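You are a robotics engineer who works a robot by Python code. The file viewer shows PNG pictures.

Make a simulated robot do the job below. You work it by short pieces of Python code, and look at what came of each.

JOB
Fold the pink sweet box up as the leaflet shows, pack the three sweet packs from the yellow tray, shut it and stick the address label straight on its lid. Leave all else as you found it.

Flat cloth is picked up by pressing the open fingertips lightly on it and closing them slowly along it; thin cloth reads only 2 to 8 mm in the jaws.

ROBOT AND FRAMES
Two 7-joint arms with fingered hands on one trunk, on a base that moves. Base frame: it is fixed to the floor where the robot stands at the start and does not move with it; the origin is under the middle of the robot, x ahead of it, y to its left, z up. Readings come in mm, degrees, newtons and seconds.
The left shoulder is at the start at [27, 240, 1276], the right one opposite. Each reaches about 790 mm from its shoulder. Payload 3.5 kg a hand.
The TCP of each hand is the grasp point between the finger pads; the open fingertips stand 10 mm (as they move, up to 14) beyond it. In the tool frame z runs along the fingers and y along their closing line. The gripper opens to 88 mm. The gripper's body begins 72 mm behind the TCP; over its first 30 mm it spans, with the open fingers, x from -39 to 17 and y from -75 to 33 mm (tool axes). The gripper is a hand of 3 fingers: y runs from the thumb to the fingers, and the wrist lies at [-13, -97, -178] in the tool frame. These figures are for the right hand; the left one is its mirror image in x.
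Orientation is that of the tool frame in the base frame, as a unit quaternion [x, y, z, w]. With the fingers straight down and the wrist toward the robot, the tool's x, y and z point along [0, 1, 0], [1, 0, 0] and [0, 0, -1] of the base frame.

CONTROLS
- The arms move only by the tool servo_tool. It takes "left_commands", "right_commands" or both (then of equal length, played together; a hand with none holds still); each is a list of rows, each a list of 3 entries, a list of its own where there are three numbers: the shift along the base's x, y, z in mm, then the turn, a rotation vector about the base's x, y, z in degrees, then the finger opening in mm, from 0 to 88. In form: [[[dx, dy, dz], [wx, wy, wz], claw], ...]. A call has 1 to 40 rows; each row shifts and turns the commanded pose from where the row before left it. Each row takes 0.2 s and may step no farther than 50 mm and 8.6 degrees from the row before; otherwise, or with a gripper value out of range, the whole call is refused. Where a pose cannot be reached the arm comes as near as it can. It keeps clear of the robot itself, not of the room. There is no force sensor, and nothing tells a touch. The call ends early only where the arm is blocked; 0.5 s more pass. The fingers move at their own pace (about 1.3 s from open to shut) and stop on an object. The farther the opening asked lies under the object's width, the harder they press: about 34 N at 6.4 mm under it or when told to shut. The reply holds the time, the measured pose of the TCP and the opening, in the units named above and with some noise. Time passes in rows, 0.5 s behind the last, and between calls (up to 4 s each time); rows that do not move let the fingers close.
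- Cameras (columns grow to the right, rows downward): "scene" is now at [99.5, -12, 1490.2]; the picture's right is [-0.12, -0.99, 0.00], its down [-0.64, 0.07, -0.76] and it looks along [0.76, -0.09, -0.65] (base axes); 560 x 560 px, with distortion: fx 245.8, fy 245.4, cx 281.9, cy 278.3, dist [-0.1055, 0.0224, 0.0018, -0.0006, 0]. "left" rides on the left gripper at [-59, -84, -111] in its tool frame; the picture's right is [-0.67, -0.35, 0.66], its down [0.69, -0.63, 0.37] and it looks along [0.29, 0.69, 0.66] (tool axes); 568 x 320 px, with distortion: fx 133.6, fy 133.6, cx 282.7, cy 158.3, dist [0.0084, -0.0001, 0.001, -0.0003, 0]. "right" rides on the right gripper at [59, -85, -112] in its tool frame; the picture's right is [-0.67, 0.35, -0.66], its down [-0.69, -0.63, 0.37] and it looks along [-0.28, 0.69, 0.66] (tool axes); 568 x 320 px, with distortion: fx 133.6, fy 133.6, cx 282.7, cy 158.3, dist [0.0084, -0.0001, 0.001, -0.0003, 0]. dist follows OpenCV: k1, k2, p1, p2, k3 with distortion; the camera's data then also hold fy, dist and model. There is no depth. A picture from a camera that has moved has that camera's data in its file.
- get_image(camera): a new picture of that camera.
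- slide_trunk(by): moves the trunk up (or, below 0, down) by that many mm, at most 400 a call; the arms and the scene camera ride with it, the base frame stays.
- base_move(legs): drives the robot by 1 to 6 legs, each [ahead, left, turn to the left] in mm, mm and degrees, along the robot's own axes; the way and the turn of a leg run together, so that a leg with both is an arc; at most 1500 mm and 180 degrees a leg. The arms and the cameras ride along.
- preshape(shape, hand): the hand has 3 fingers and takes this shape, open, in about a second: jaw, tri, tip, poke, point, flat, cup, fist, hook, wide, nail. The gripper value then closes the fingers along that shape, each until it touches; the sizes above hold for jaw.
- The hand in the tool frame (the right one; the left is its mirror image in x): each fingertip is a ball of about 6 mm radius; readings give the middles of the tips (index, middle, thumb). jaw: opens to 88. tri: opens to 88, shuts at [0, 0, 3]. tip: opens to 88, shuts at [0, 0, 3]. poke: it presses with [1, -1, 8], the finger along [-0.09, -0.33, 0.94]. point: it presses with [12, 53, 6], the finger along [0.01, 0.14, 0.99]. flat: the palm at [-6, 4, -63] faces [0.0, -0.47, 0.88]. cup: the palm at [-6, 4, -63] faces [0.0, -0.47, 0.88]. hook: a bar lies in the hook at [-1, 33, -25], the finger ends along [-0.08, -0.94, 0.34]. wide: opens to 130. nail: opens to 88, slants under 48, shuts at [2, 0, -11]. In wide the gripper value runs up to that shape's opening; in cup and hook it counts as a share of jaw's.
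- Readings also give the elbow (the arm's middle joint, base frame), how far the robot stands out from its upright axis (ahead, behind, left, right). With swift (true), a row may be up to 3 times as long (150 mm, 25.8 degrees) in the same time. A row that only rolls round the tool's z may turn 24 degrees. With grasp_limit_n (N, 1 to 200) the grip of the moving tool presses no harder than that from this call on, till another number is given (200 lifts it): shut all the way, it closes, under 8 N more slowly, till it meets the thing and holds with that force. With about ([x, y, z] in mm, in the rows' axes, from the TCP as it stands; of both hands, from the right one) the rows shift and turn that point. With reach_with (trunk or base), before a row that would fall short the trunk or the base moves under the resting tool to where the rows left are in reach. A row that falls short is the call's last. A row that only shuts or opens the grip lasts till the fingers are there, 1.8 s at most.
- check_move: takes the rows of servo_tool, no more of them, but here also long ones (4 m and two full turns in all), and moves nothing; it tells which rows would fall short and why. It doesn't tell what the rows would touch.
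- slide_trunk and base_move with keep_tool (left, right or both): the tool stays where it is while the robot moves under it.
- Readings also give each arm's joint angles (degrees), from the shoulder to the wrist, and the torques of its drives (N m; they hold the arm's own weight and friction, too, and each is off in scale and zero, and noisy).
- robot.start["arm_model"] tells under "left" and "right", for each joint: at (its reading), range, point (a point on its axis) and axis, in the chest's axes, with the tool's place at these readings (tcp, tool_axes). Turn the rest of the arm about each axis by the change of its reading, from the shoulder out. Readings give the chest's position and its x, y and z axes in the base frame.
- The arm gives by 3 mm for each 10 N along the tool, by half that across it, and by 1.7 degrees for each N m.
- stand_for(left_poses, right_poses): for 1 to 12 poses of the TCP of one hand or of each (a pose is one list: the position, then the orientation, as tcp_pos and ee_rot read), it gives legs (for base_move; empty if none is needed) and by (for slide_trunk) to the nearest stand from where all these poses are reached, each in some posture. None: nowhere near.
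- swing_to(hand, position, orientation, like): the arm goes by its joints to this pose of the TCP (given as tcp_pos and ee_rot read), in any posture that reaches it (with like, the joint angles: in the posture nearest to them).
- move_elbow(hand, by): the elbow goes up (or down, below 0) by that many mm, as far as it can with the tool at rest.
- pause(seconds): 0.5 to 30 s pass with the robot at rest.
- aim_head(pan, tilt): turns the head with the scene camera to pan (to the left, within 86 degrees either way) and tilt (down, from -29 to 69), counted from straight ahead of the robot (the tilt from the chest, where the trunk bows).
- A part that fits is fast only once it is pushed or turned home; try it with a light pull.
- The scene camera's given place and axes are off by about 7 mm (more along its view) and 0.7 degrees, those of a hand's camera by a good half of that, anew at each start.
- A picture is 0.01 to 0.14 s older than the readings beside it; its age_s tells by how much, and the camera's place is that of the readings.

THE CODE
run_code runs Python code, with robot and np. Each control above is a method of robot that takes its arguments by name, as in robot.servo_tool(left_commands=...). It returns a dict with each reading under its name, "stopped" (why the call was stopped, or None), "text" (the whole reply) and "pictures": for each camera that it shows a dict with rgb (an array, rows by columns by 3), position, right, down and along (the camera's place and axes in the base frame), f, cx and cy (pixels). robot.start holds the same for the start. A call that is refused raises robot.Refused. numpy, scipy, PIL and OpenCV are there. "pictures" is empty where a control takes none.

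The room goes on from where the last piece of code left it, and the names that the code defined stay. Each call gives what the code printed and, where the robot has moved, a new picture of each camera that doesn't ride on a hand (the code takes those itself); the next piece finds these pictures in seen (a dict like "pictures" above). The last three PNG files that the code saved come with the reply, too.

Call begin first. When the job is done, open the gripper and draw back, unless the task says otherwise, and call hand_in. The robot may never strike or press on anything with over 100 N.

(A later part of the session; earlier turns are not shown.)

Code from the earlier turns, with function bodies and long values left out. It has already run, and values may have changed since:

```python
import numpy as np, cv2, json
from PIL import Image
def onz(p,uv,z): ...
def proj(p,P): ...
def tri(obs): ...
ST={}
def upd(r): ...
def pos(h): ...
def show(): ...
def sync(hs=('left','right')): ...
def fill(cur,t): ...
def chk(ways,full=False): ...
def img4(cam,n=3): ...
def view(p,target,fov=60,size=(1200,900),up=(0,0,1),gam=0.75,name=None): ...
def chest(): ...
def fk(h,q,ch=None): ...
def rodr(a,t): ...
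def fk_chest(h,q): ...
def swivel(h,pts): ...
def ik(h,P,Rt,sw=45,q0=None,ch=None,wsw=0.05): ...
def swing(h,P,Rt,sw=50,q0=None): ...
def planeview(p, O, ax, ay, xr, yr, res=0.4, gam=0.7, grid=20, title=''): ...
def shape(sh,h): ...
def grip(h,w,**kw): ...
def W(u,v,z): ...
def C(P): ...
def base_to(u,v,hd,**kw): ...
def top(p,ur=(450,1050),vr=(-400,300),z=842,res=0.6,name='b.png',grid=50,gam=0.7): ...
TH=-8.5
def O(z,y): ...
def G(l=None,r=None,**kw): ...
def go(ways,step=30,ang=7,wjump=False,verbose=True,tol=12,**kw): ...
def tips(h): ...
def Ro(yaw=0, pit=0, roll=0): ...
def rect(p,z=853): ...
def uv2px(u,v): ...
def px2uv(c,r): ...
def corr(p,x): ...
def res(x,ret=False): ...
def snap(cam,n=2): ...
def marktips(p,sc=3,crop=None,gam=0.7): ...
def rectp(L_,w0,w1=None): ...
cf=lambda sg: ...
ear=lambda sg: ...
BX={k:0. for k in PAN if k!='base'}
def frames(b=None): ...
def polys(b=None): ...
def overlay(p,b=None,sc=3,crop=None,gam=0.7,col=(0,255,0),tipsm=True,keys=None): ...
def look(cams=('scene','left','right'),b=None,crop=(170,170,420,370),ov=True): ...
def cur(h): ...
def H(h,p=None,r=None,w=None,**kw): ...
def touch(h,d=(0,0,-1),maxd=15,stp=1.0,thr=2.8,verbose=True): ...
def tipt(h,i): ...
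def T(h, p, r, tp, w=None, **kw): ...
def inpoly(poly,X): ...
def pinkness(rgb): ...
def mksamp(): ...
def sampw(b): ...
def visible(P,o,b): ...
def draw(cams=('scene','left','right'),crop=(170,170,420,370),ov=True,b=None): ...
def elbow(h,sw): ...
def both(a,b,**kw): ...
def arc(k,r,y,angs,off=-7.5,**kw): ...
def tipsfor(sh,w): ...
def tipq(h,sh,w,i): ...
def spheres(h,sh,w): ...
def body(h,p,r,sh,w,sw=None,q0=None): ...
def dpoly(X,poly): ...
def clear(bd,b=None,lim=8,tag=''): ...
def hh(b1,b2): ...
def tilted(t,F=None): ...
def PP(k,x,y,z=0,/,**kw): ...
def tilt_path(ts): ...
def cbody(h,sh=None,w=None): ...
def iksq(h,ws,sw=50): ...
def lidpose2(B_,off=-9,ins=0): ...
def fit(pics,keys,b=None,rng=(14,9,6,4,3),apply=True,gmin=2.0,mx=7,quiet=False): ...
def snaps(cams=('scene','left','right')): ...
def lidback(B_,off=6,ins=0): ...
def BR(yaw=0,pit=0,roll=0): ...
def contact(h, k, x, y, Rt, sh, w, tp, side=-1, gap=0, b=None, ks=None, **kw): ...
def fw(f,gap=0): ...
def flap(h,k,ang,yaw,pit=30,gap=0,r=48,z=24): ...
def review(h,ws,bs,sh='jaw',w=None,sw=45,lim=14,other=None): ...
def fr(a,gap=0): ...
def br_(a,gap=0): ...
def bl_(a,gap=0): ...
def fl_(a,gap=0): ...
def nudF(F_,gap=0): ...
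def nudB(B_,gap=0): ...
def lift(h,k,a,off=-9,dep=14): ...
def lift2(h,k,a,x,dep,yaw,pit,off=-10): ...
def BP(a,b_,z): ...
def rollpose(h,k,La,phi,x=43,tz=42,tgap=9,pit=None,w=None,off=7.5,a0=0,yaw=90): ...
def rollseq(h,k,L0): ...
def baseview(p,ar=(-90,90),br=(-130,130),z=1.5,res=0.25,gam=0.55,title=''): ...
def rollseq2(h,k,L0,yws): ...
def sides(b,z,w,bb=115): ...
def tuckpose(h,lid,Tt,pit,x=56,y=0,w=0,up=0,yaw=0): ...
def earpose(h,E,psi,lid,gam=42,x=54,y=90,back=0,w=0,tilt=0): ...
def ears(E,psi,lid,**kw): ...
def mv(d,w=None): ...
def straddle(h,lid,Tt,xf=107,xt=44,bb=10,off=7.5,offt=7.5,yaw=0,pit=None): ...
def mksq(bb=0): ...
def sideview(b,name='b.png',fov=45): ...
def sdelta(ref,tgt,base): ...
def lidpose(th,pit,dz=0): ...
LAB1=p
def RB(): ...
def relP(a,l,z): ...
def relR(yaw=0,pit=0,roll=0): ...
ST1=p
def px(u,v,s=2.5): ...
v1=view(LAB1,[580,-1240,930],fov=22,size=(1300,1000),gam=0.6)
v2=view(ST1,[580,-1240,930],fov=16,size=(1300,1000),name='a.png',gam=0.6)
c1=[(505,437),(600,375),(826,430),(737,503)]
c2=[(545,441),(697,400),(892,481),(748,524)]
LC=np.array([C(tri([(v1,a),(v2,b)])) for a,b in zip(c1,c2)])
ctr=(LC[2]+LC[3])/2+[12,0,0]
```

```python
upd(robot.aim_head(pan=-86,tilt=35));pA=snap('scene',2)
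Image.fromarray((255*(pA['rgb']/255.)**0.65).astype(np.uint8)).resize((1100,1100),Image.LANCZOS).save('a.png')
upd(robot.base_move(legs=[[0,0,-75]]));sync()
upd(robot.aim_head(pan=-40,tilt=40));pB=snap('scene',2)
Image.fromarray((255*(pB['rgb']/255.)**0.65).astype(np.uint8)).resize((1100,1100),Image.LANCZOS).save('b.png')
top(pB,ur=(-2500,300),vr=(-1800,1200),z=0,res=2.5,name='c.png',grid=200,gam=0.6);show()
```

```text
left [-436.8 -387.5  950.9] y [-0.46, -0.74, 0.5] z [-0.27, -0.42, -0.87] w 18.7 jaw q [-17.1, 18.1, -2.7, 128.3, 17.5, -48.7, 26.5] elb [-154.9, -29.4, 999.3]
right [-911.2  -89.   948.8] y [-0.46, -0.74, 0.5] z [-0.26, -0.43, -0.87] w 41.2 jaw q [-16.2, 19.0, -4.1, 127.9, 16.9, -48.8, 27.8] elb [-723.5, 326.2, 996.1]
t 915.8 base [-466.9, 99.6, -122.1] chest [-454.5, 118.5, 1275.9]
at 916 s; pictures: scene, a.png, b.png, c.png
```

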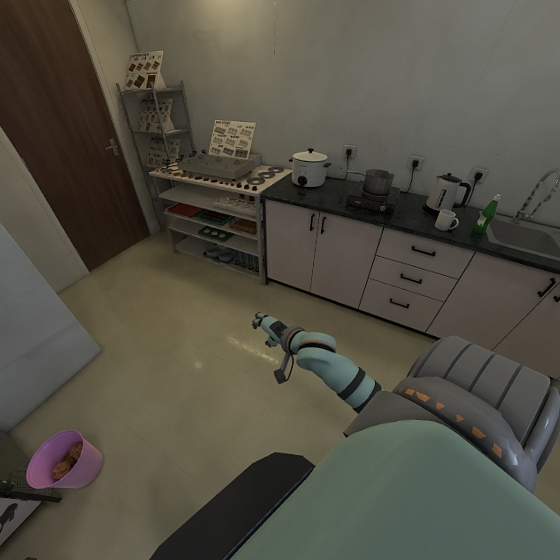

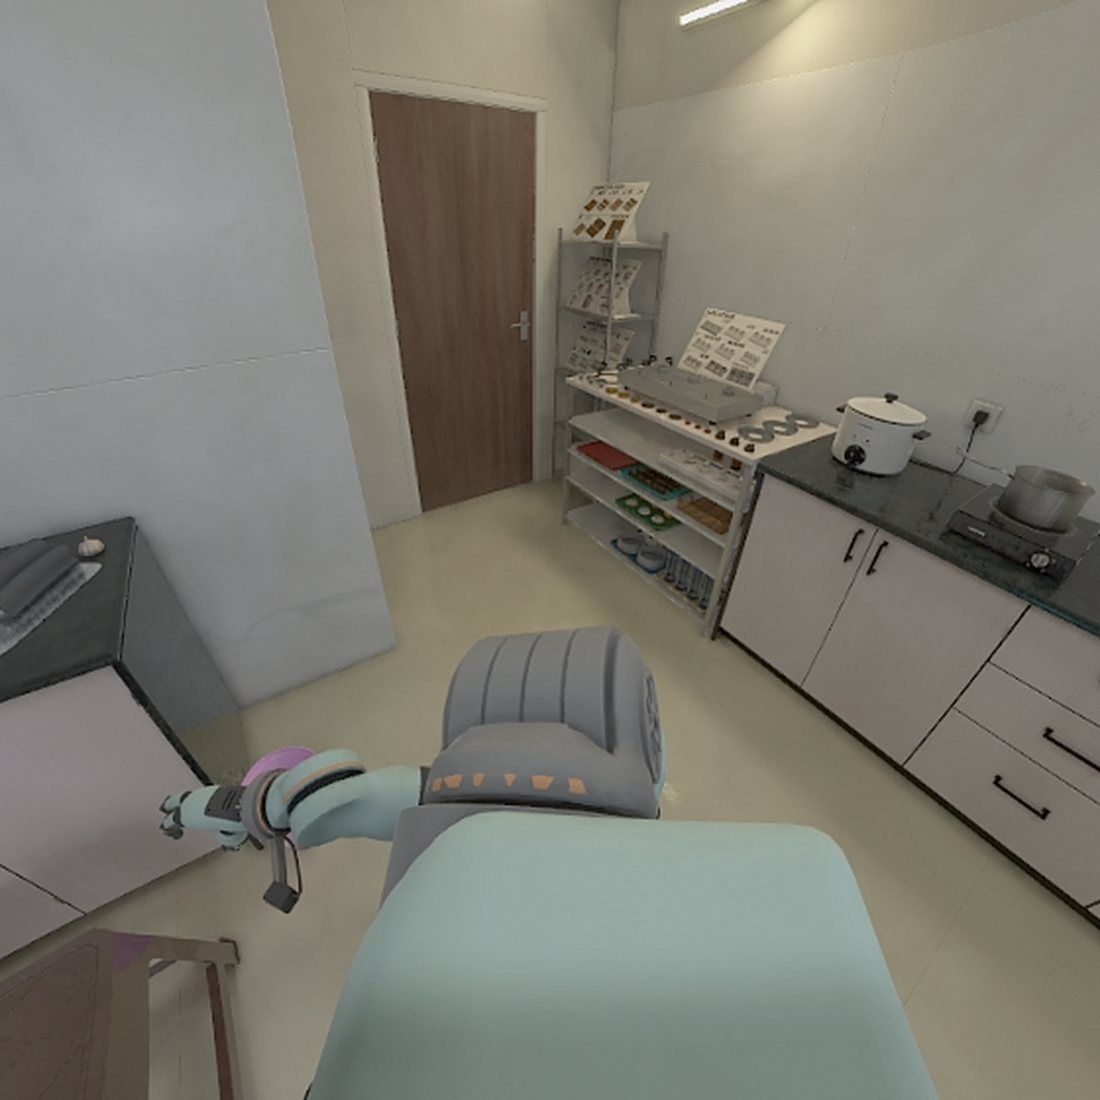

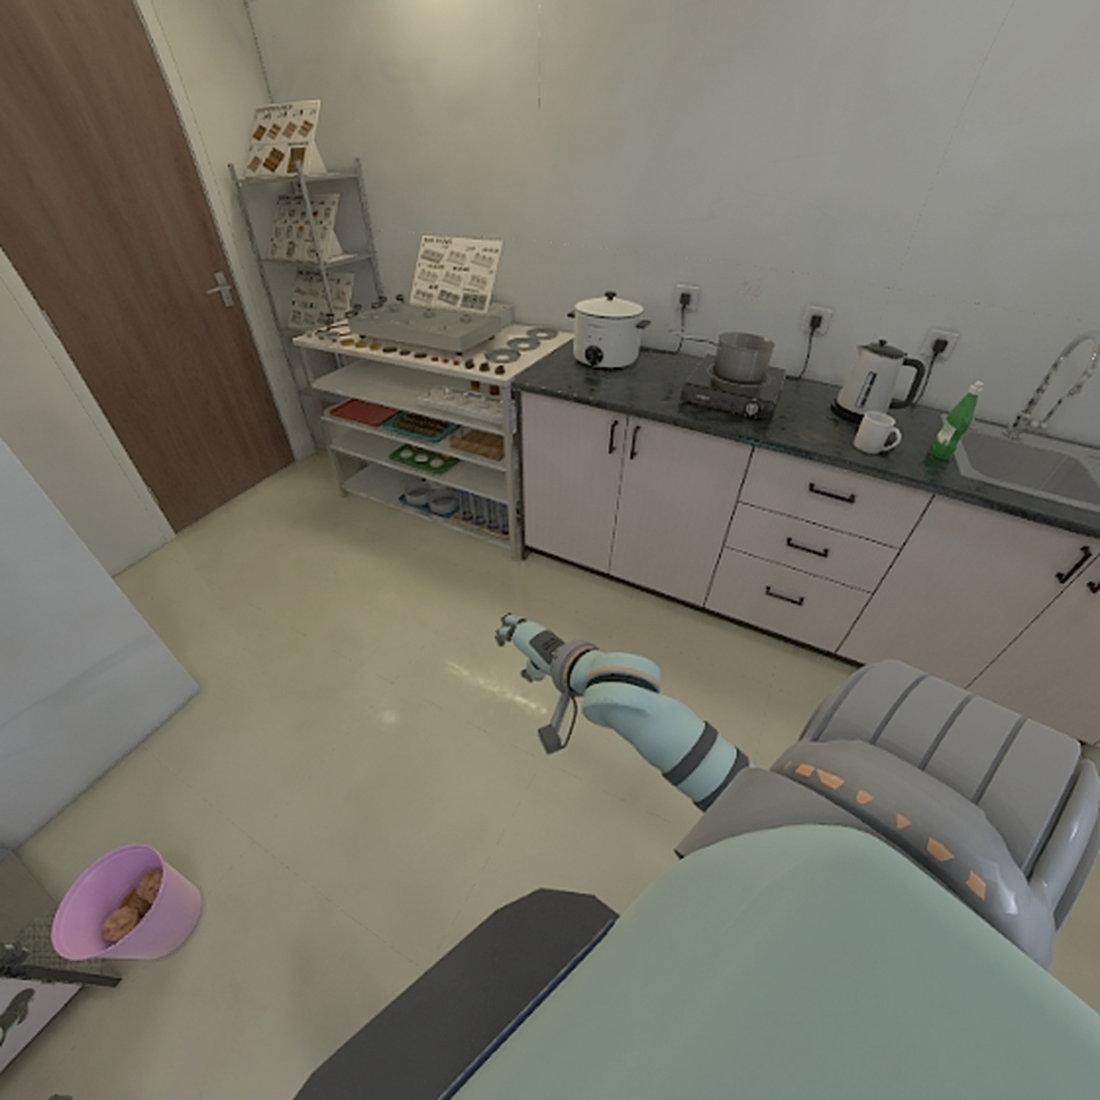

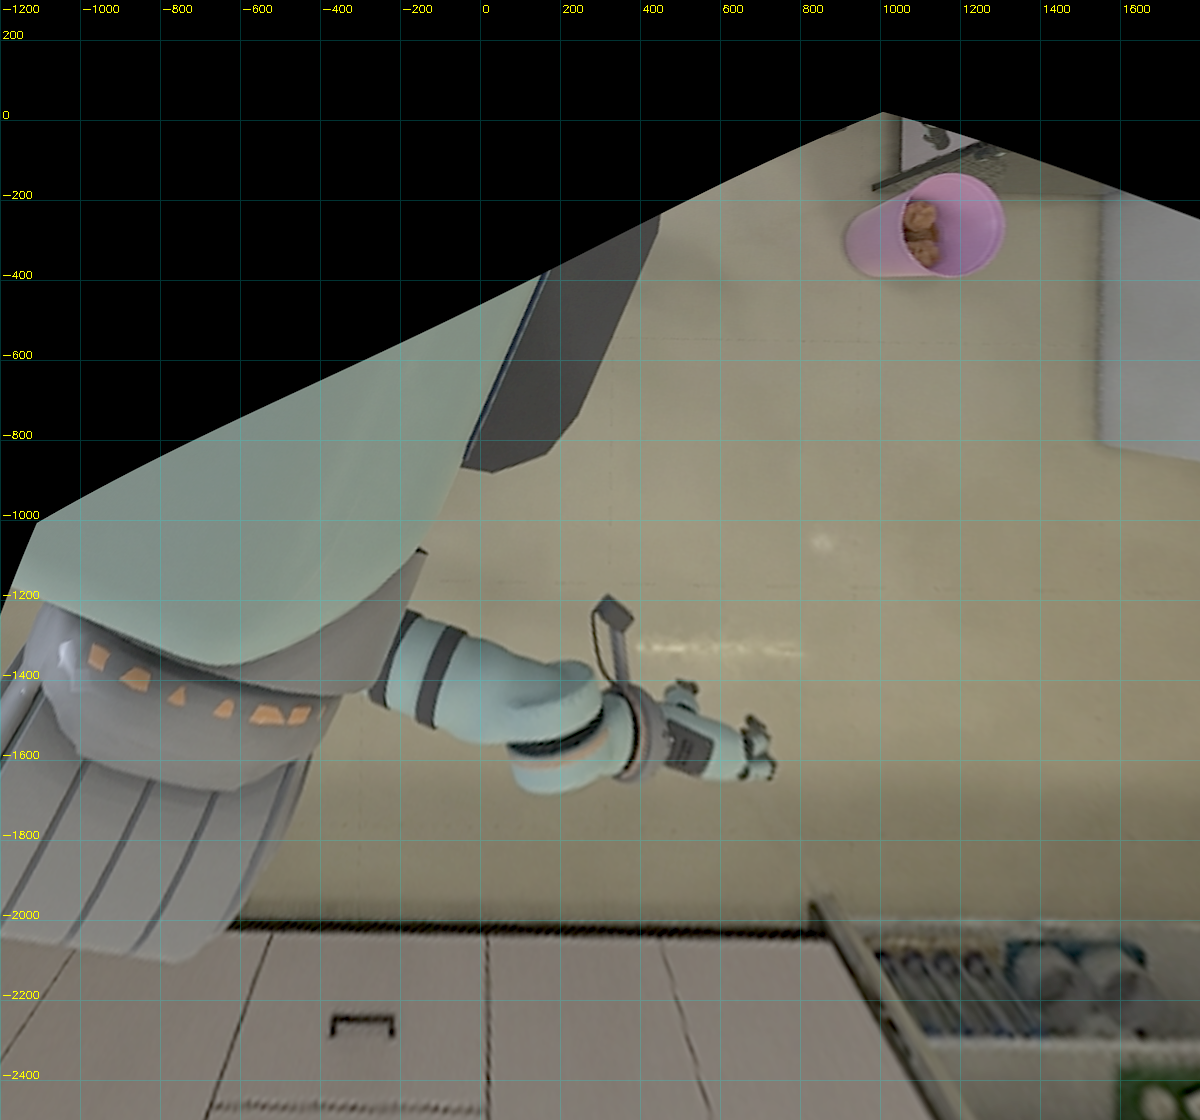

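```python
h0=ST['robot x, y, heading'][2]
upd(robot.base_move(legs=[[0,0,TH-h0]]));sync()
base_to(-600,-515,0)
upd(robot.aim_head(pan=0,tilt=50));ST2=snap('scene',4)
v3=view(ST2,W(150,-520,250),fov=45,size=(1300,1300),name='a.png',gam=0.6)
v4=view(ST2,W(780,-1200,900),fov=18,size=(1300,1000),name='b.png',gam=0.6)
vS=view(ST1,W(150,-520,250),fov=45,size=(1300,1300),gam=0.6)
```

```text
base [-600.8 -511.3    0. ] 0.3000000000000007
at 926 s; pictures: scene, a.png, b.png
```

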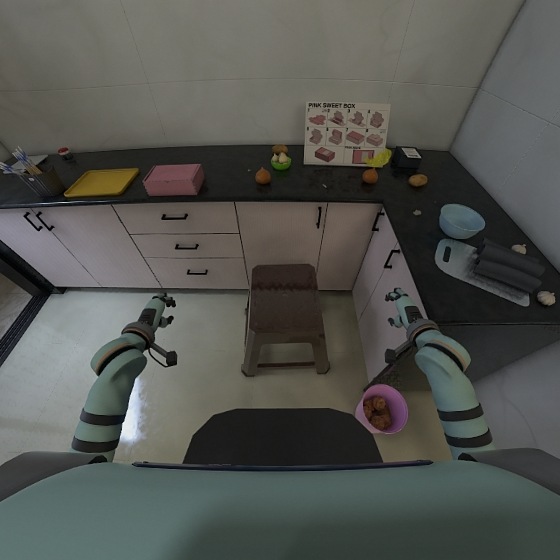

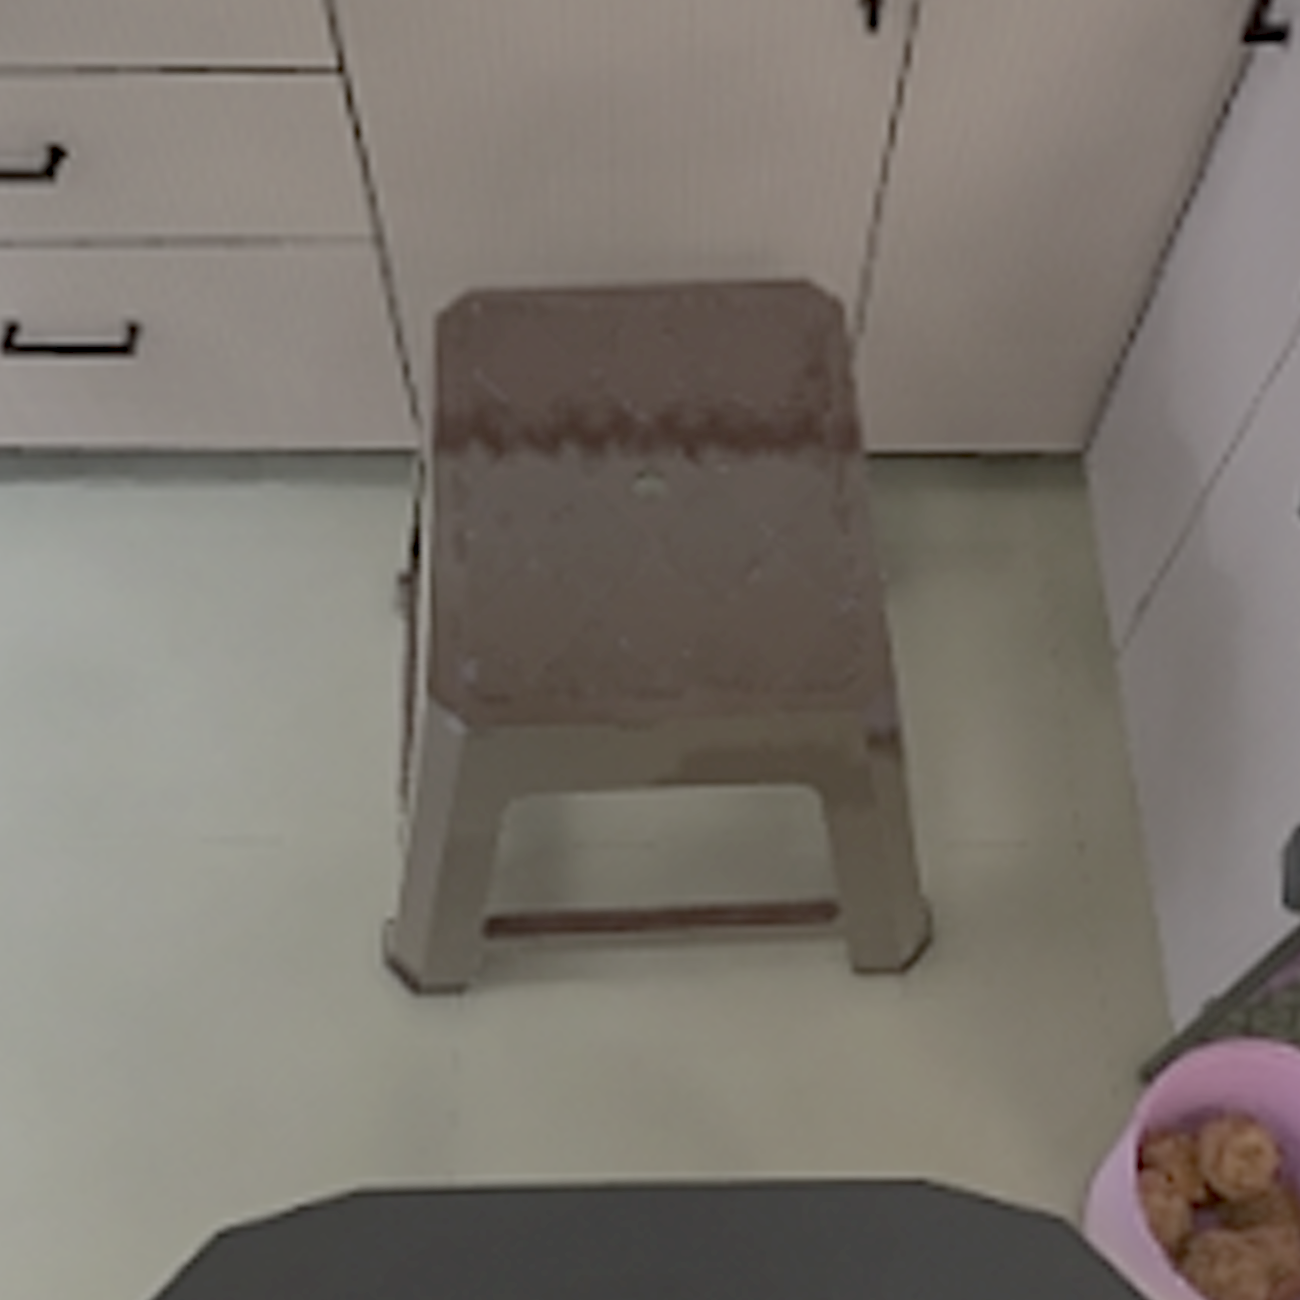

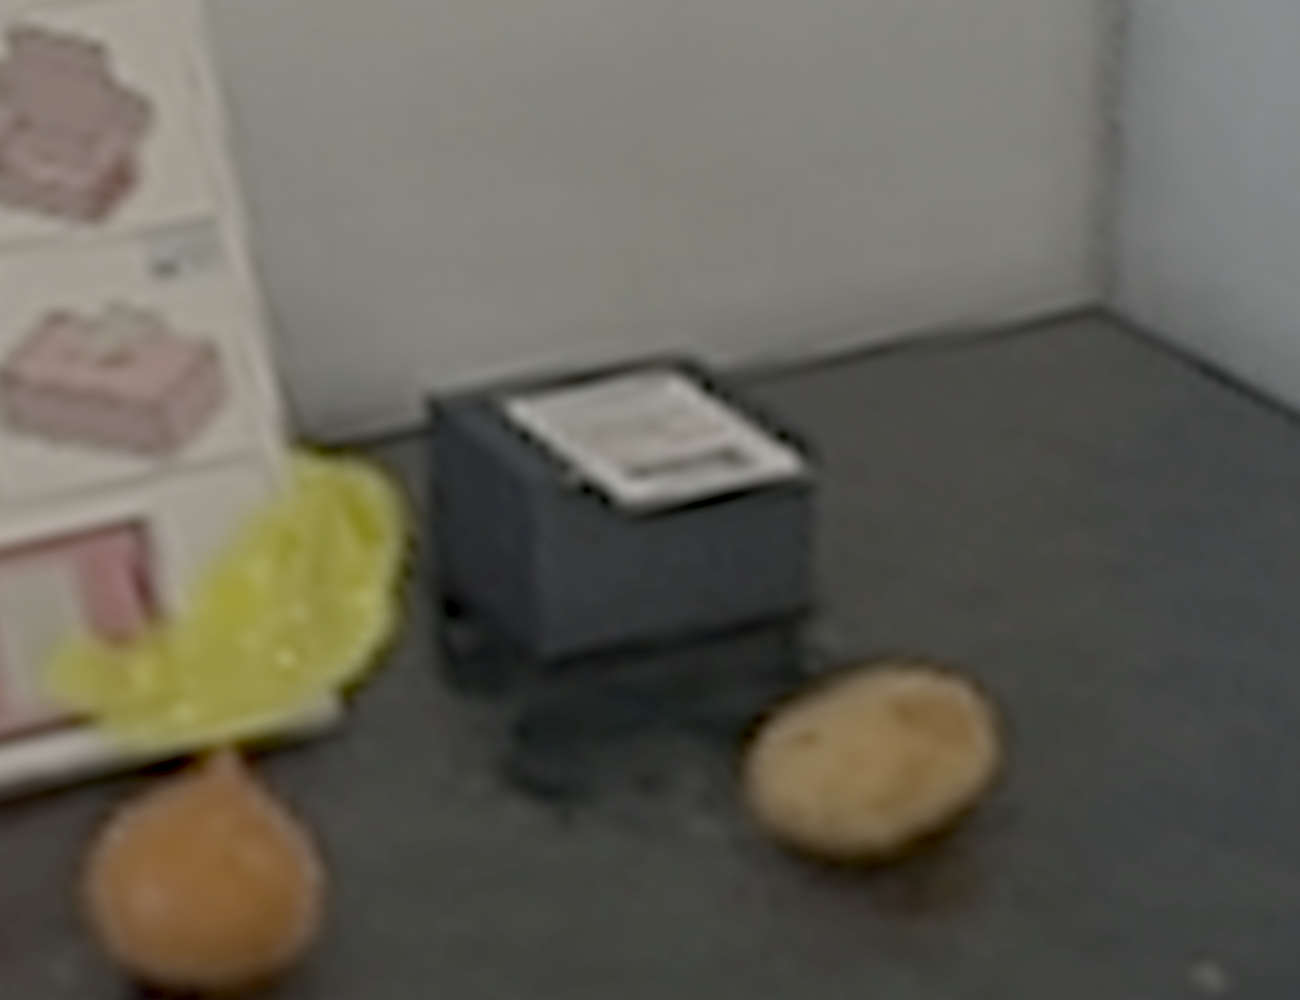

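```python
pts_=dict(hole=((634,480),(650,483)),RL1=((632,752),(428,695)),RL2=((684,755),(468,728)),RR1=((940,520),(866,708)),RR2=((935,490),(893,680)),
 FL1=((338,470),(437,318)),FL2=((343,435),(470,292)),FR1=((595,262),(808,280)),FR2=((637,264),(842,303)),winL=((715,805),(512,797)),winR=((908,632),(815,785)),
 footRL1=((595,1078),(385,960)),footRL2=((640,1078),(415,992)),footRR=((965,768),(905,972)))
STOOL={}
for k,(a,b) in pts_.items():
    P=tri([(vS,a),(v3,b)]);STOOL[k]=C(P)
    print(k,C(P).round(1),'res',np.round(proj(vS,P[None])[0]-a,0),np.round(proj(v3,P[None])[0]-b,0))
c3=[(503,402),(672,372),(808,470),(632,510)]
LC=np.array([C(tri([(v1,a),(v2,b),(v4,c)])) for a,b,c in zip(c1,c2,c3)]);print(LC.round(1))
top(ST2,ur=(-150,450),vr=(-850,-200),z=STOOL['hole'][2],res=0.6,name='a.png',grid=50,gam=0.5);
```

```text
hole [ 169.  -520.7  483.8] res [0. 1.] [ 0. -1.]
RL1 [ -11.7 -359.9  481. ] res [-0. -1.] [-0.  1.]
RL2 [ -35.4 -388.8  474.5] res [-1. -1.] [-0.  1.]
RR1 [ -23.2 -672.3  485.2] res [2. 4.] [ 1. -5.]
RR2 [   1.7 -694.3  480.1] res [2. 4.] [ 1. -5.]
FL1 [ 331.4 -348.7  487. ] res [0. 1.] [ 0. -1.]
FL2 [ 360.9 -374.   483.8] res [0. 0.] [ 0. -0.]
FR1 [ 374.  -654.6  481.3] res [0. 1.] [ 0. -1.]
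FR2 [ 348.5 -681.1  481.1] res [0. 0.] [ 0. -1.]
winL [ -47.3 -412.9  377.4] res [-1. -1.] [-0.  1.]
winR [ -34.6 -645.7  367.9] res [0. 0.] [ 0. -0.]
footRL1 [ -61.4 -264.2   19.2] res [-1. -1.] [-0.  1.]
footRL2 [ -91.2 -295.2   19.7] res [0. 1.] [ 0. -1.]
footRR [ -74.9 -761.6   22.1] res [2. 3.] [ 1. -3.]
[[  841.7 -1167.4   927. ]
 [  834.5 -1239.8   929.4]
 [  724.9 -1238.6   924.9]
 [  730.5 -1166.7   921.1]]
at 926 s; pictures: a.png
```

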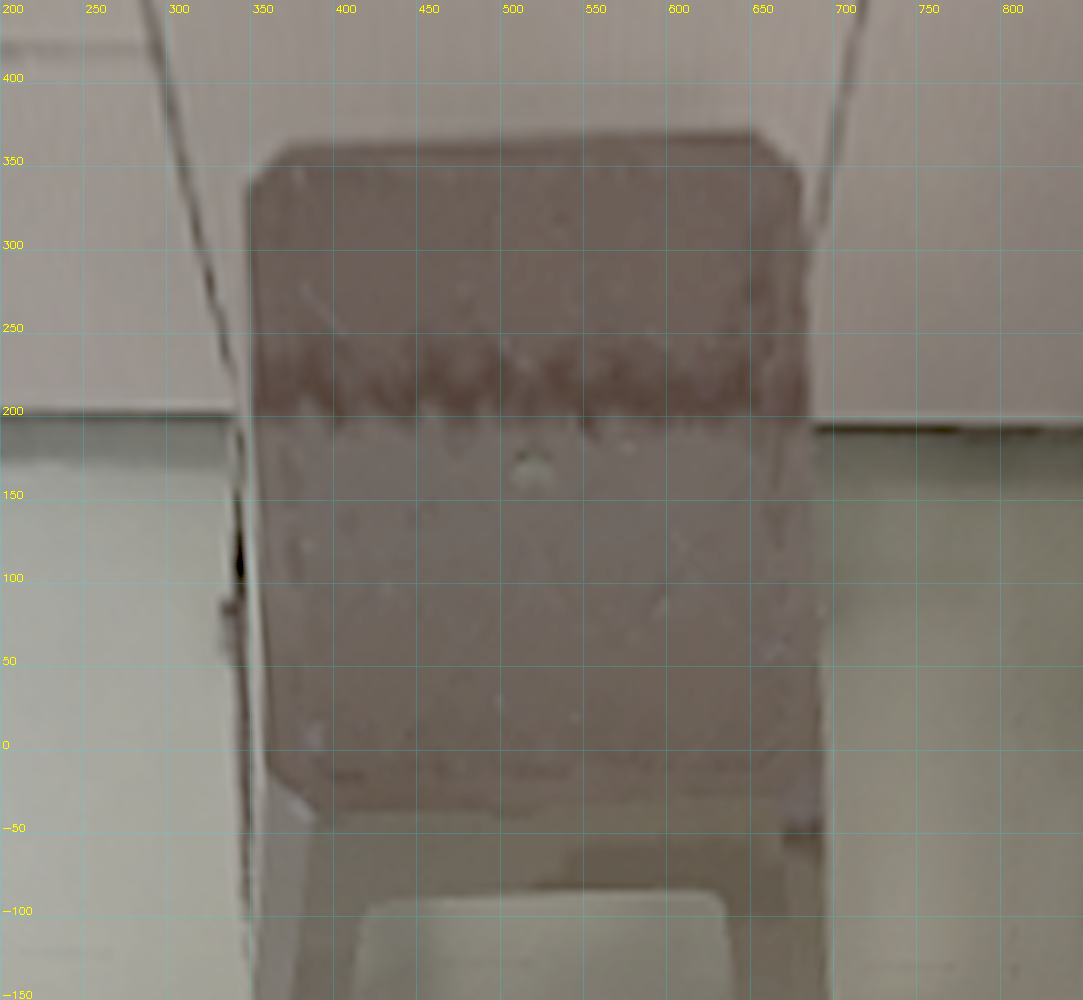

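```python
STOOL0=dict(u=167,v=-521,yaw=2.2,z=482)
base_to(-470,-450,0)
r=upd(robot.slide_trunk(by=-300));sync();show();print(ST['trunk travel left (down, up)'],ST['chest axes'])
for h in('left','right'): print(h,C(pos(h)),C(ST[h+'_elbow']))
upd(robot.aim_head(pan=0,tilt=40))
```

```text
base [-467.1 -453.4    0. ] -0.09999999999999964
left [-102.2 -155.2  598.9] y [0.91, -0.13, 0.39] z [0.39, -0.06, -0.92] w 18.7 jaw q [-19.1, 16.8, 2.0, 142.4, 17.4, -45.5, 25.0] elb [-538.0, -44.5, 710.9]
right [-184.6 -709.1  597.9] y [0.91, -0.13, 0.39] z [0.39, -0.05, -0.92] w 41.2 jaw q [-18.2, 17.2, 1.0, 142.2, 17.1, -46.1, 25.3] elb [-627.8, -692.4, 708.0]
t 932.1 base [-529.3, -379.5, -8.6] chest [-436.5, -391.0, 952.5]
[-50.0, 404.0] [[0.9018, -0.1373, -0.4097], [0.1505, 0.9886, 0.0], [0.405, -0.0616, 0.9122]]
left [ -78.1 -168.6  598.9] [-525.5 -123.5  710.9]
right [ -77.8 -728.6  597.9] [-518.6 -777.6  708. ]
at 933 s; pictures: scene
```

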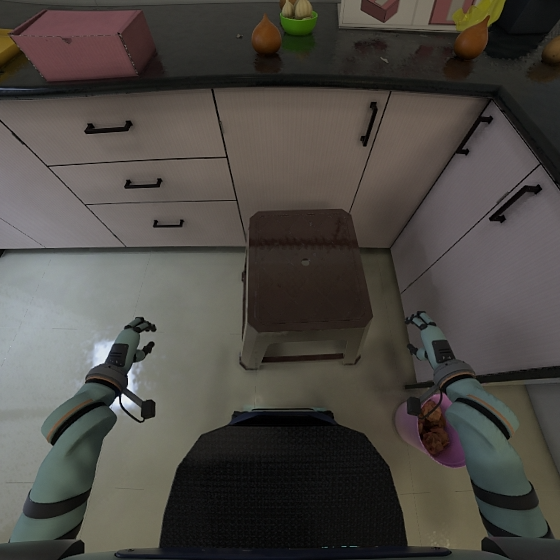

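```python
ws=[H('left',(-110,-330,540),Ro(-15,50),0),H('left',(-70,-440,455),Ro(-10,60),0)]
r=chk(ws)
if 'short' not in r['text']:
    go(ws,step=30)
    pa=snap('scene',3)
    go(H('left',(-55,-440,455)),step=5)
    touch('left',(1,0,0),maxd=28,stp=1.5,thr=3.8)
    pb=snap('scene',3)
    va=view(pa,W(100,-520,400),fov=55,size=(1100,1100),name='a.png',gam=0.55)
    vb=view(pb,W(100,-520,400),fov=55,size=(1100,1100),name='b.png',gam=0.55)
    pl_=snap('left',2);Image.fromarray((255*(pl_['rgb']/255.)**0.6).astype(np.uint8)).resize((1136,640),Image.LANCZOS).save('c.png')
```

```text
left hand would fall short: row 1, 2 (row 1: the arm would meet the robot's body; short by 44.0 mm and 8.0 degrees; no clear posture reaches the last pose from here; it does with the base -71.0 mm ahead and 71.0 to the left; it does with the tool turned by [-3.0, 23.0, -18.0] degrees about the base axes; with reach_with the robot looks for a place from which the rows are in reach)
left fingertips at the last pose, as now bent (base frame): [[-124.0, -432.0, 467.0], [-120.0, -418.0, 467.0], [-139.0, -422.0, 439.0]]
at 933 s; pictures: scene
```

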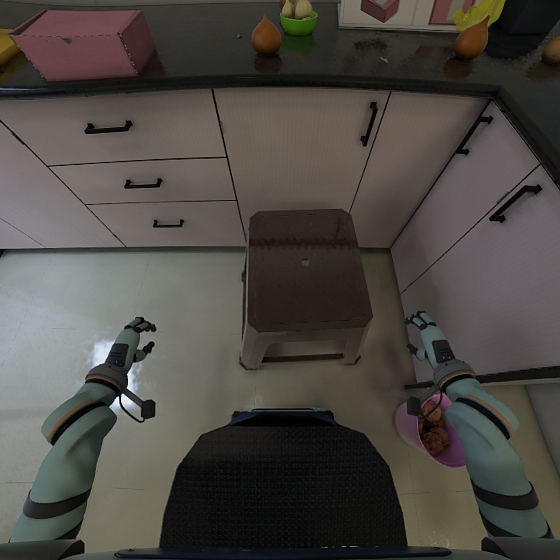

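```python
ws=[H('left',(20,-220,540),Ro(-40,40),0),H('left',(50,-325,458),Ro(-70,45),0)]
r=chk(ws)
if 'short' not in r['text']:
    go(ws,step=30)
    pa=snap('scene',3)
    go(H('left',(50,-338,458)),step=5)
    touch('left',(0,-1,0),maxd=28,stp=1.5,thr=3.8)
    pb=snap('scene',3)
    va=view(pa,W(100,-520,400),fov=55,size=(1100,1100),name='a.png',gam=0.55)
    vb=view(pb,W(100,-520,400),fov=55,size=(1100,1100),name='b.png',gam=0.55)
    pl_=snap('left',2);Image.fromarray((255*(pl_['rgb']/255.)**0.6).astype(np.uint8)).resize((1136,640),Image.LANCZOS).save('c.png')
```

```text
every row is in reach
left fingertips at the last pose, as now bent (base frame): [[1.0, -342.0, 467.0], [14.0, -339.0, 467.0], [1.0, -318.0, 444.0]]
left at [  50.7 -324.6  457.4] err [ 0.7  0.4 -0.6] rot err 0.3 w 0.1 sw 97 q [49, 46, -68, 64, -5, 55, 19]
left at [  50.5 -334.9  457.8] err [ 0.5  3.1 -0.2] rot err 0.3 w 0.1 sw 94 q [49, 46, -68, 65, -5, 53, 19]
left touch [(2.4, 453.8, 8.7), (2.4, 454.6, 8.0), (0.9, 453.8, 8.7), (1.2, 454.4, 8.7), (1.7, 453.7, 8.2), (2.6, 456.1, 8.4), (3.9, 455.7, 8.6)] 
 tips [[46.8, -345.7, 455.7], [63.0, -344.7, 459.3], [56.5, -348.3, 465.1]] cmd [  50.  -348.5  458. ]
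at 942 s; pictures: scene, a.png, b.png, c.png
```

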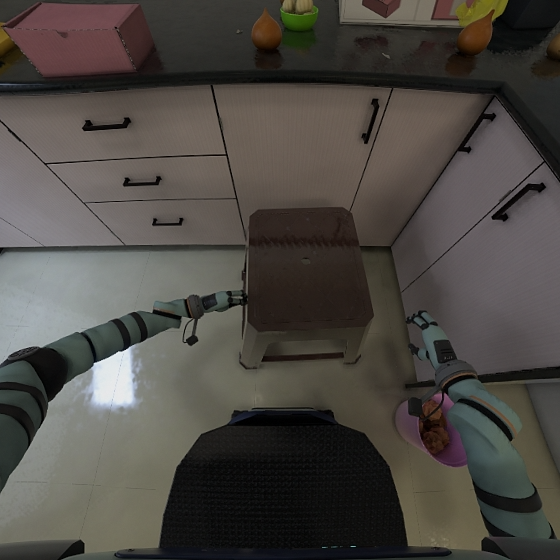

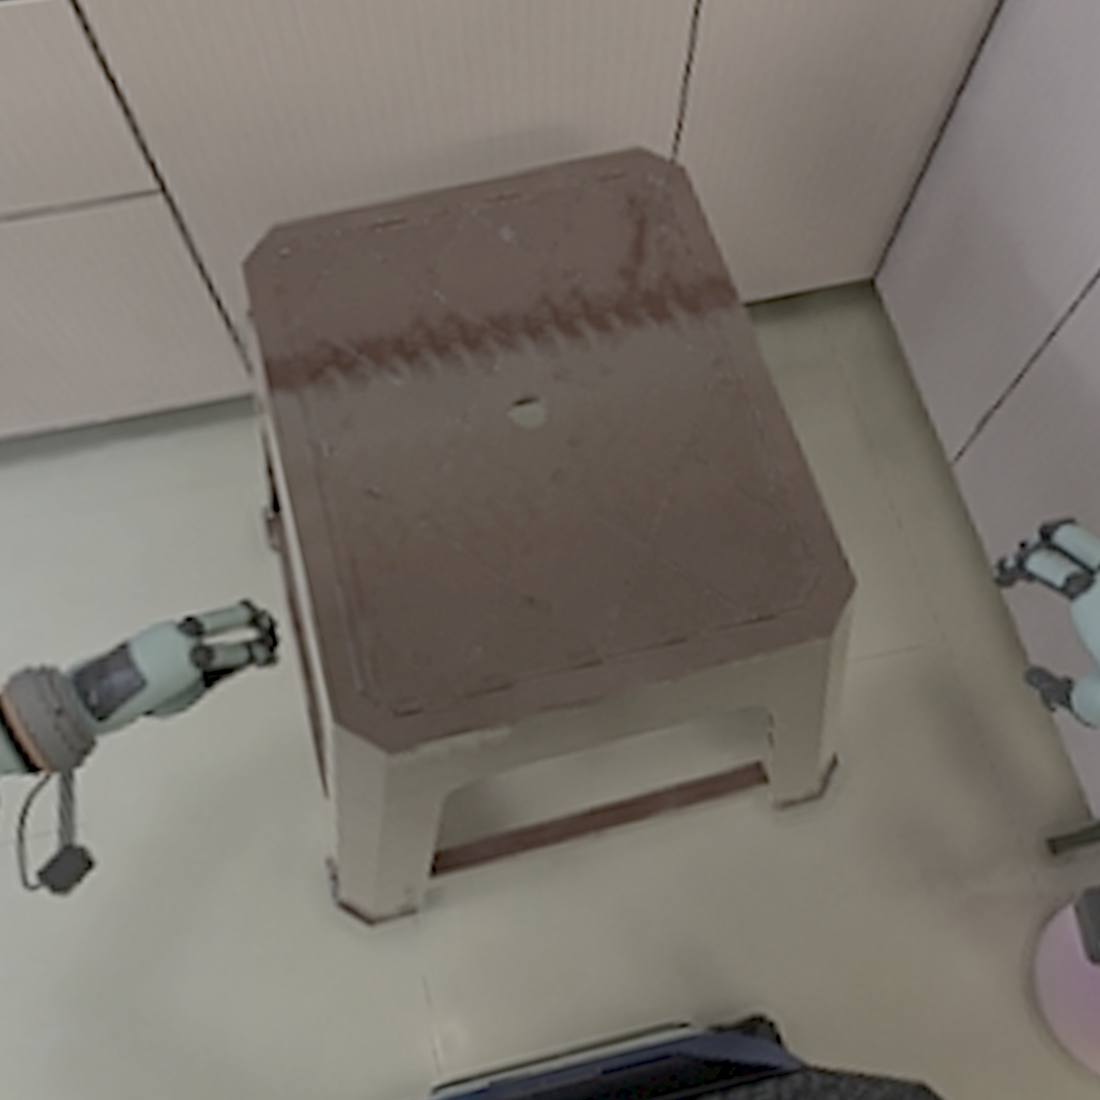

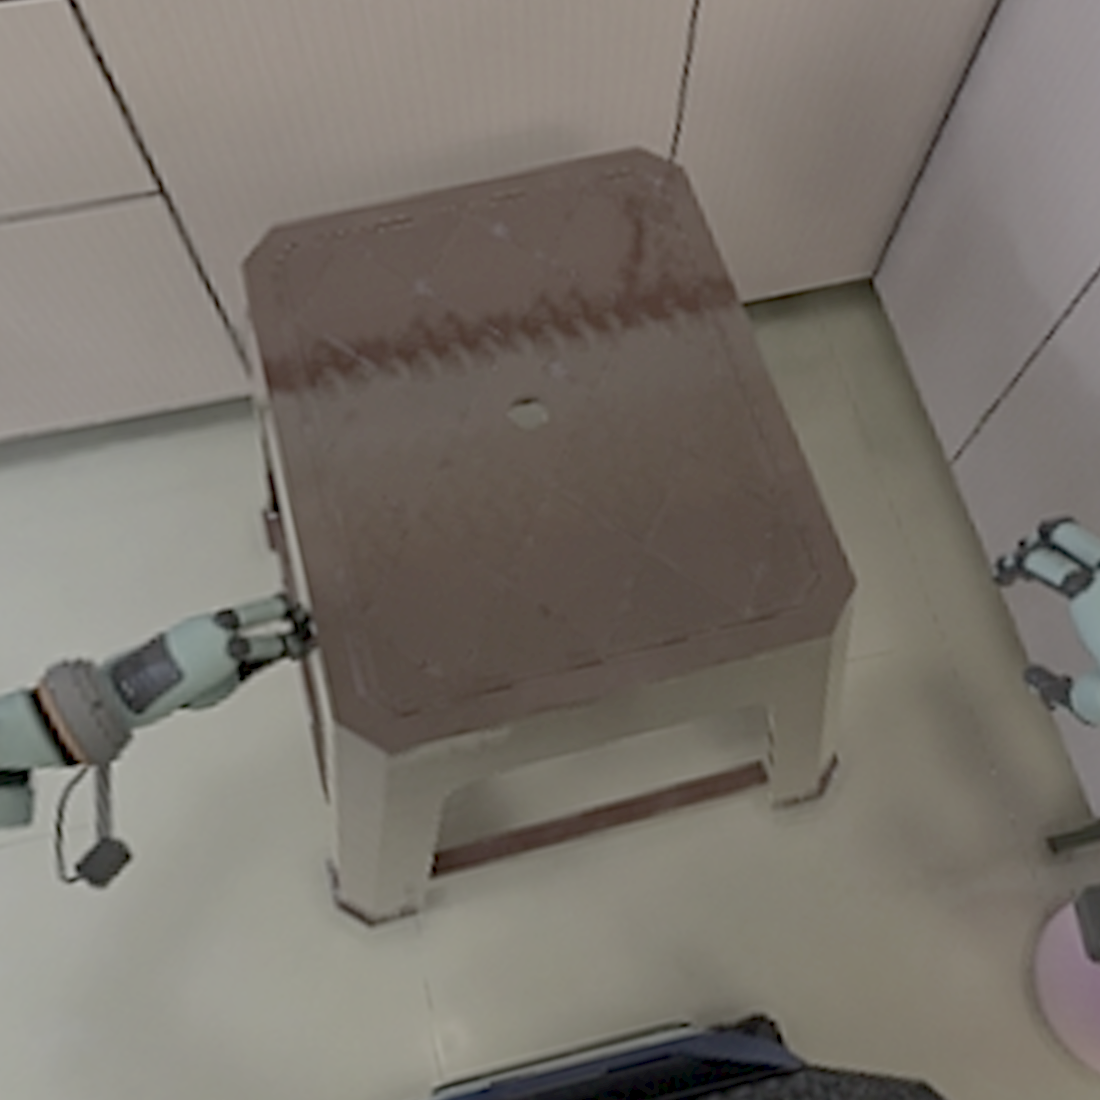

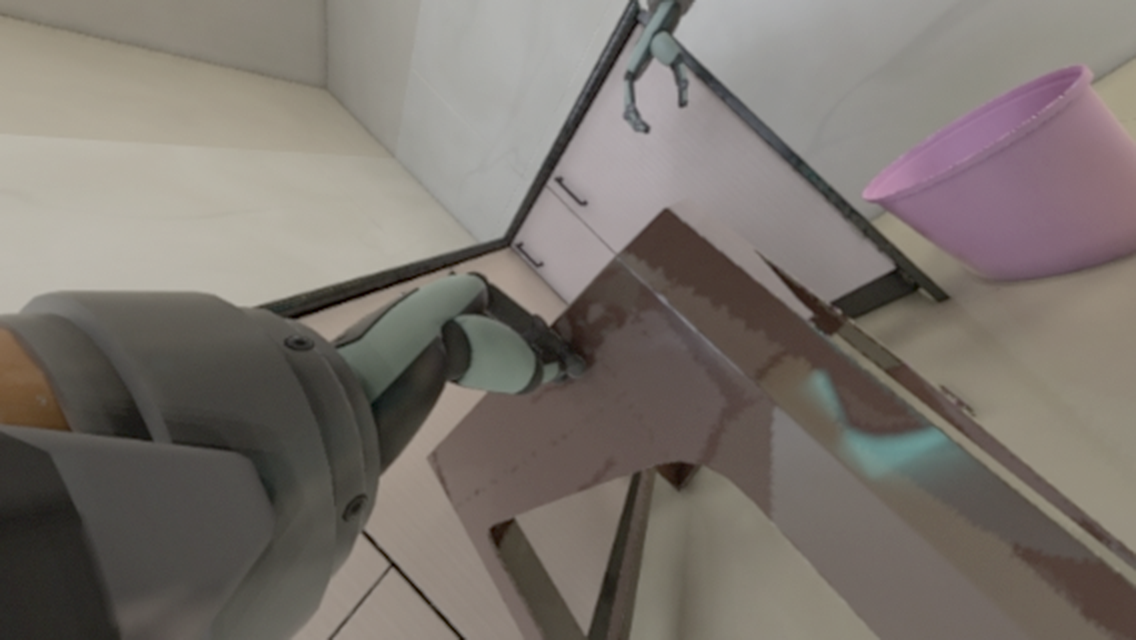

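```python
def Jv(h):
    q=ST[h+'_joint angles'];p,M,pts,axs=fk(h,q)
    return np.array([np.cross(a,(p-pt)/1000) for a,pt in zip(axs,pts)])  # 7x3
def force(h,t0):
    d=np.array(ST[h+'_joint torques'])-t0;J=Jv(h);wt=np.array([1,1,1,1,2,2,2.])
    return C(np.linalg.lstsq(J*wt[:,None],d*wt,rcond=None)[0])
go(H('left',(50,-334,458)),step=4);go(H('left',(50,-339,458)),step=2)
t0=np.array(ST['left_joint torques'])
for v in np.arange(-343,-366,-2.):
    go(H('left',(50,v,458)),verbose=False)
    F=force('left',t0);e=C(pos('left'))[1]-v
    print(v,'err %.1f'%e,'F',F.round(1),'tip v',tips('left')[:,1].round(1))
    if e>9 or -F[1]>19: break
pb=snap('scene',3)
vb=view(pb,W(100,-520,400),fov=55,size=(1100,1100),name='b.png',gam=0.55)
Image.fromarray(np.stack([va['rgb'][...,1],vb['rgb'][...,1],vb['rgb'][...,1]],-1)).save('a.png')
```

```text
left at [  51.5 -331.5  457.5] err [ 1.5  2.5 -0.5] rot err 0.2 w 0.1 sw 95 q [49, 46, -67, 65, -5, 53, 19]
left at [  51.1 -337.4  457.3] err [ 1.1  1.6 -0.7] rot err 0.2 w 0.1 sw 94 q [49, 45, -67, 65, -5, 52, 19]
-343.0 err 1.2 F [ 0.5 -1.  -0.8] tip v [-341.7 -339.8 -345.5]
-345.0 err 2.0 F [ 0.4 -1.5 -0.7] tip v [-340.1 -336.1 -347.5]
-347.0 err 3.4 F [ 0.2 -5.4 -3.2] tip v [-345.2 -335.3 -348.2]
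-349.0 err 5.2 F [-0.5 -9.3 -3.9] tip v [-345.9 -335.4 -348.4]
-351.0 err 6.9 F [  0.6 -13.8  -4.6] tip v [-345.7 -335.8 -348.1]
-353.0 err 8.8 F [  2.3 -18.3  -7.7] tip v [-345.8 -335.9 -347.6]
-355.0 err 10.5 F [  1.9 -21.5  -8.4] tip v [-346.  -336.1 -347.8]
at 948 s; pictures: scene, b.png, a.png
```

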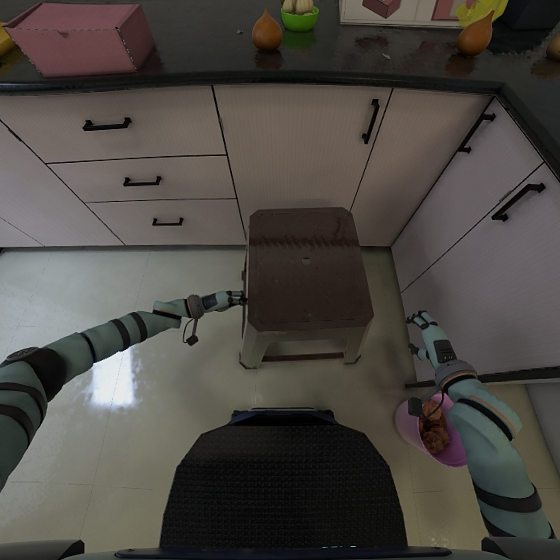

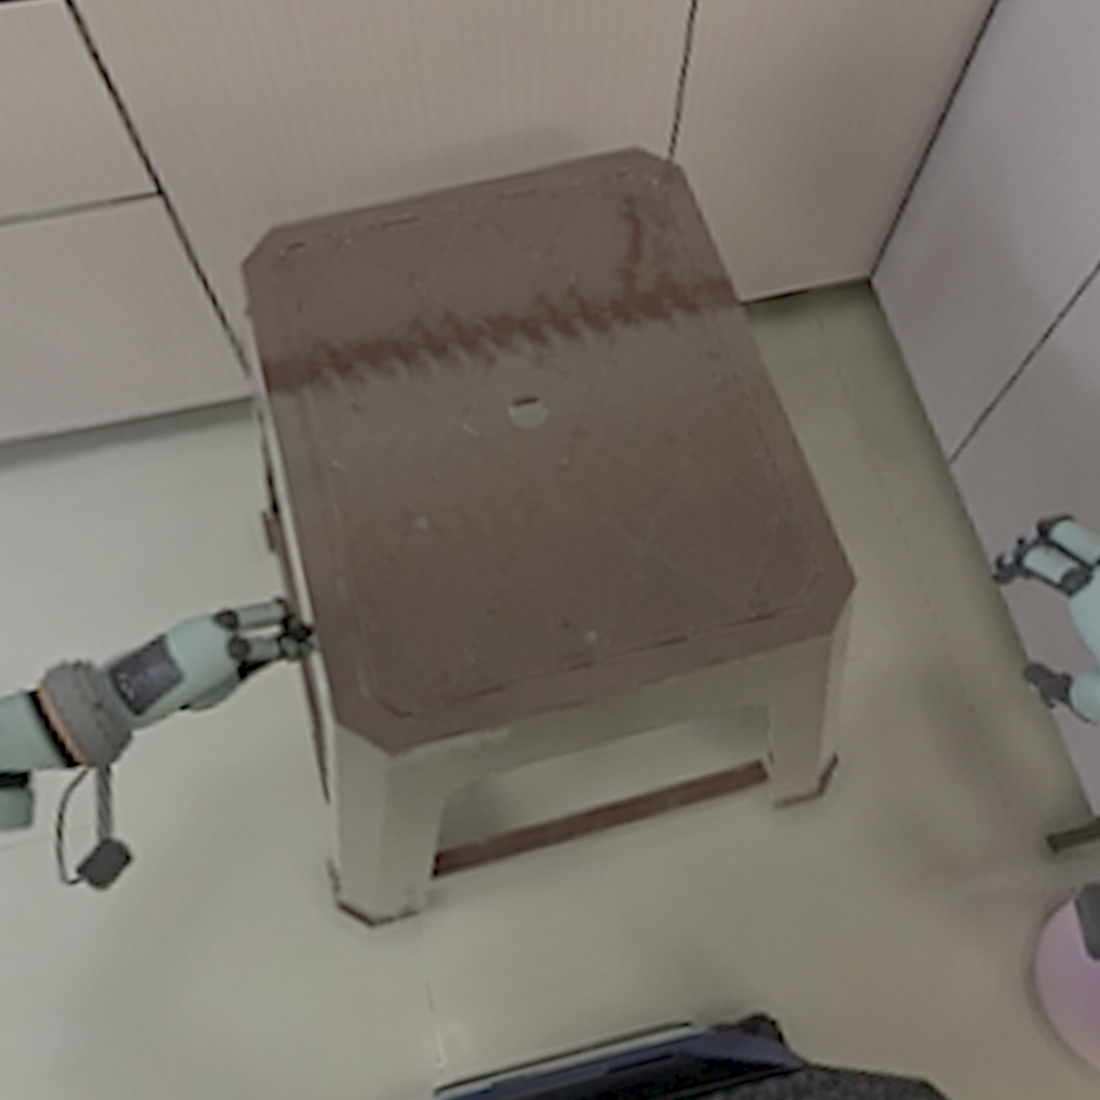

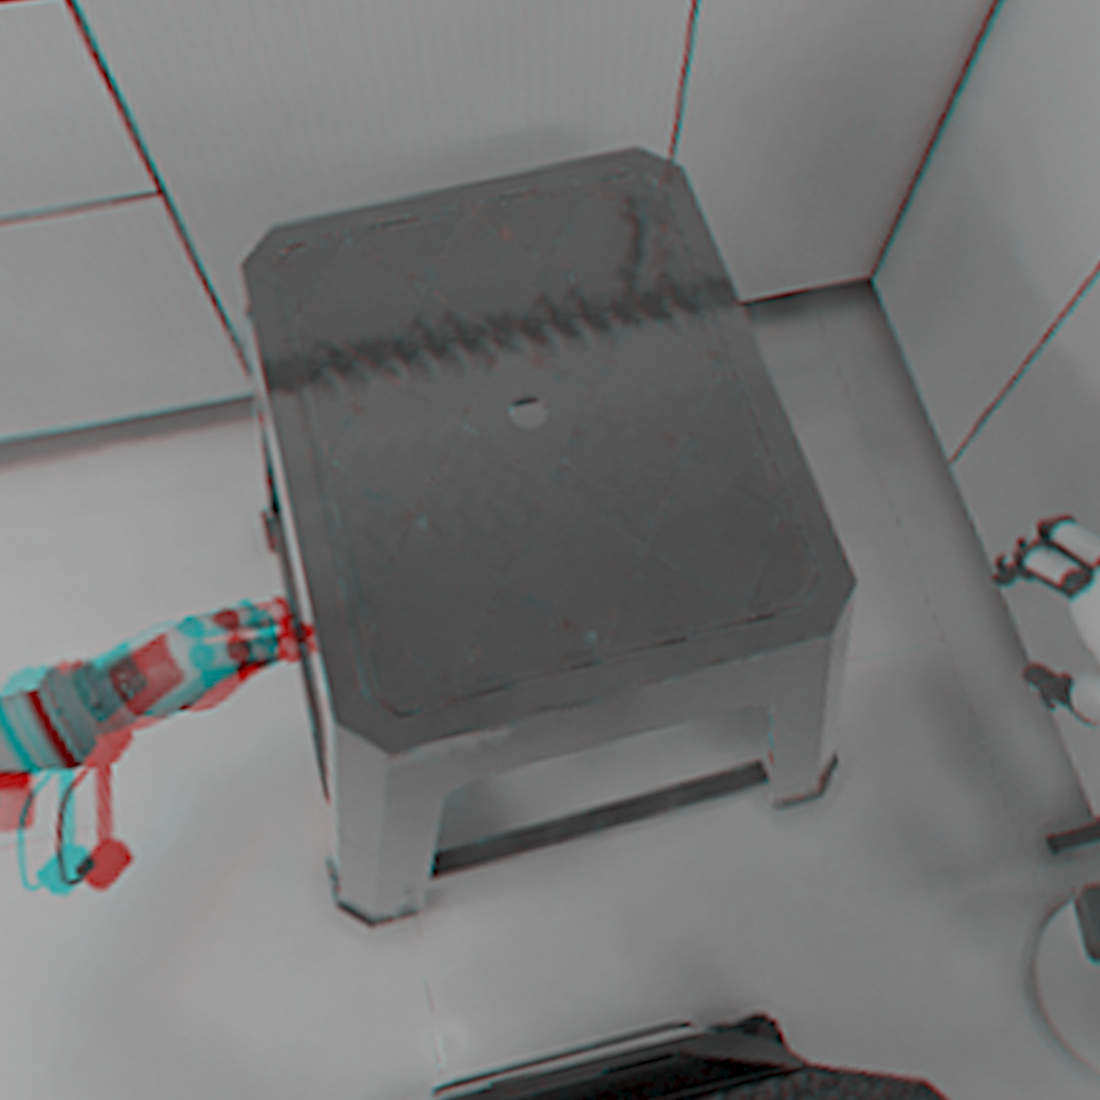

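```python
go(H('left',(50,-325,458)),step=4)
pc=snap('scene',3)
vc=view(pc,W(100,-520,400),fov=55,size=(1100,1100),gam=0.55)
ws=[H('left',(100,-270,420),Ro(-70,50),0)]
r=chk(ws)
if 'short' not in r['text']:
    go(ws)
    pl_=snap('left',3);view(pl_,W(150,-350,330),fov=100,size=(1200,1000),name='c.png',gam=0.6)
```

```text
left at [  51.8 -322.9  458.1] err [1.8 2.1 0.1] rot err 0.3 w 0.1 sw 96 q [49, 47, -67, 65, -6, 55, 19]
left hand would fall short: row 1 (row 1: the arm is stretched; short by 20.0 mm and 1.0 degrees; the last pose is in reach with the trunk moved by -50.0 mm; with reach_with the robot looks for a place from which the rows are in reach)
left fingertips at the last pose, as now bent (base frame): [[56.0, -278.0, 416.0], [69.0, -274.0, 418.0], [63.0, -285.0, 430.0]]
at 950 s; pictures: scene
```

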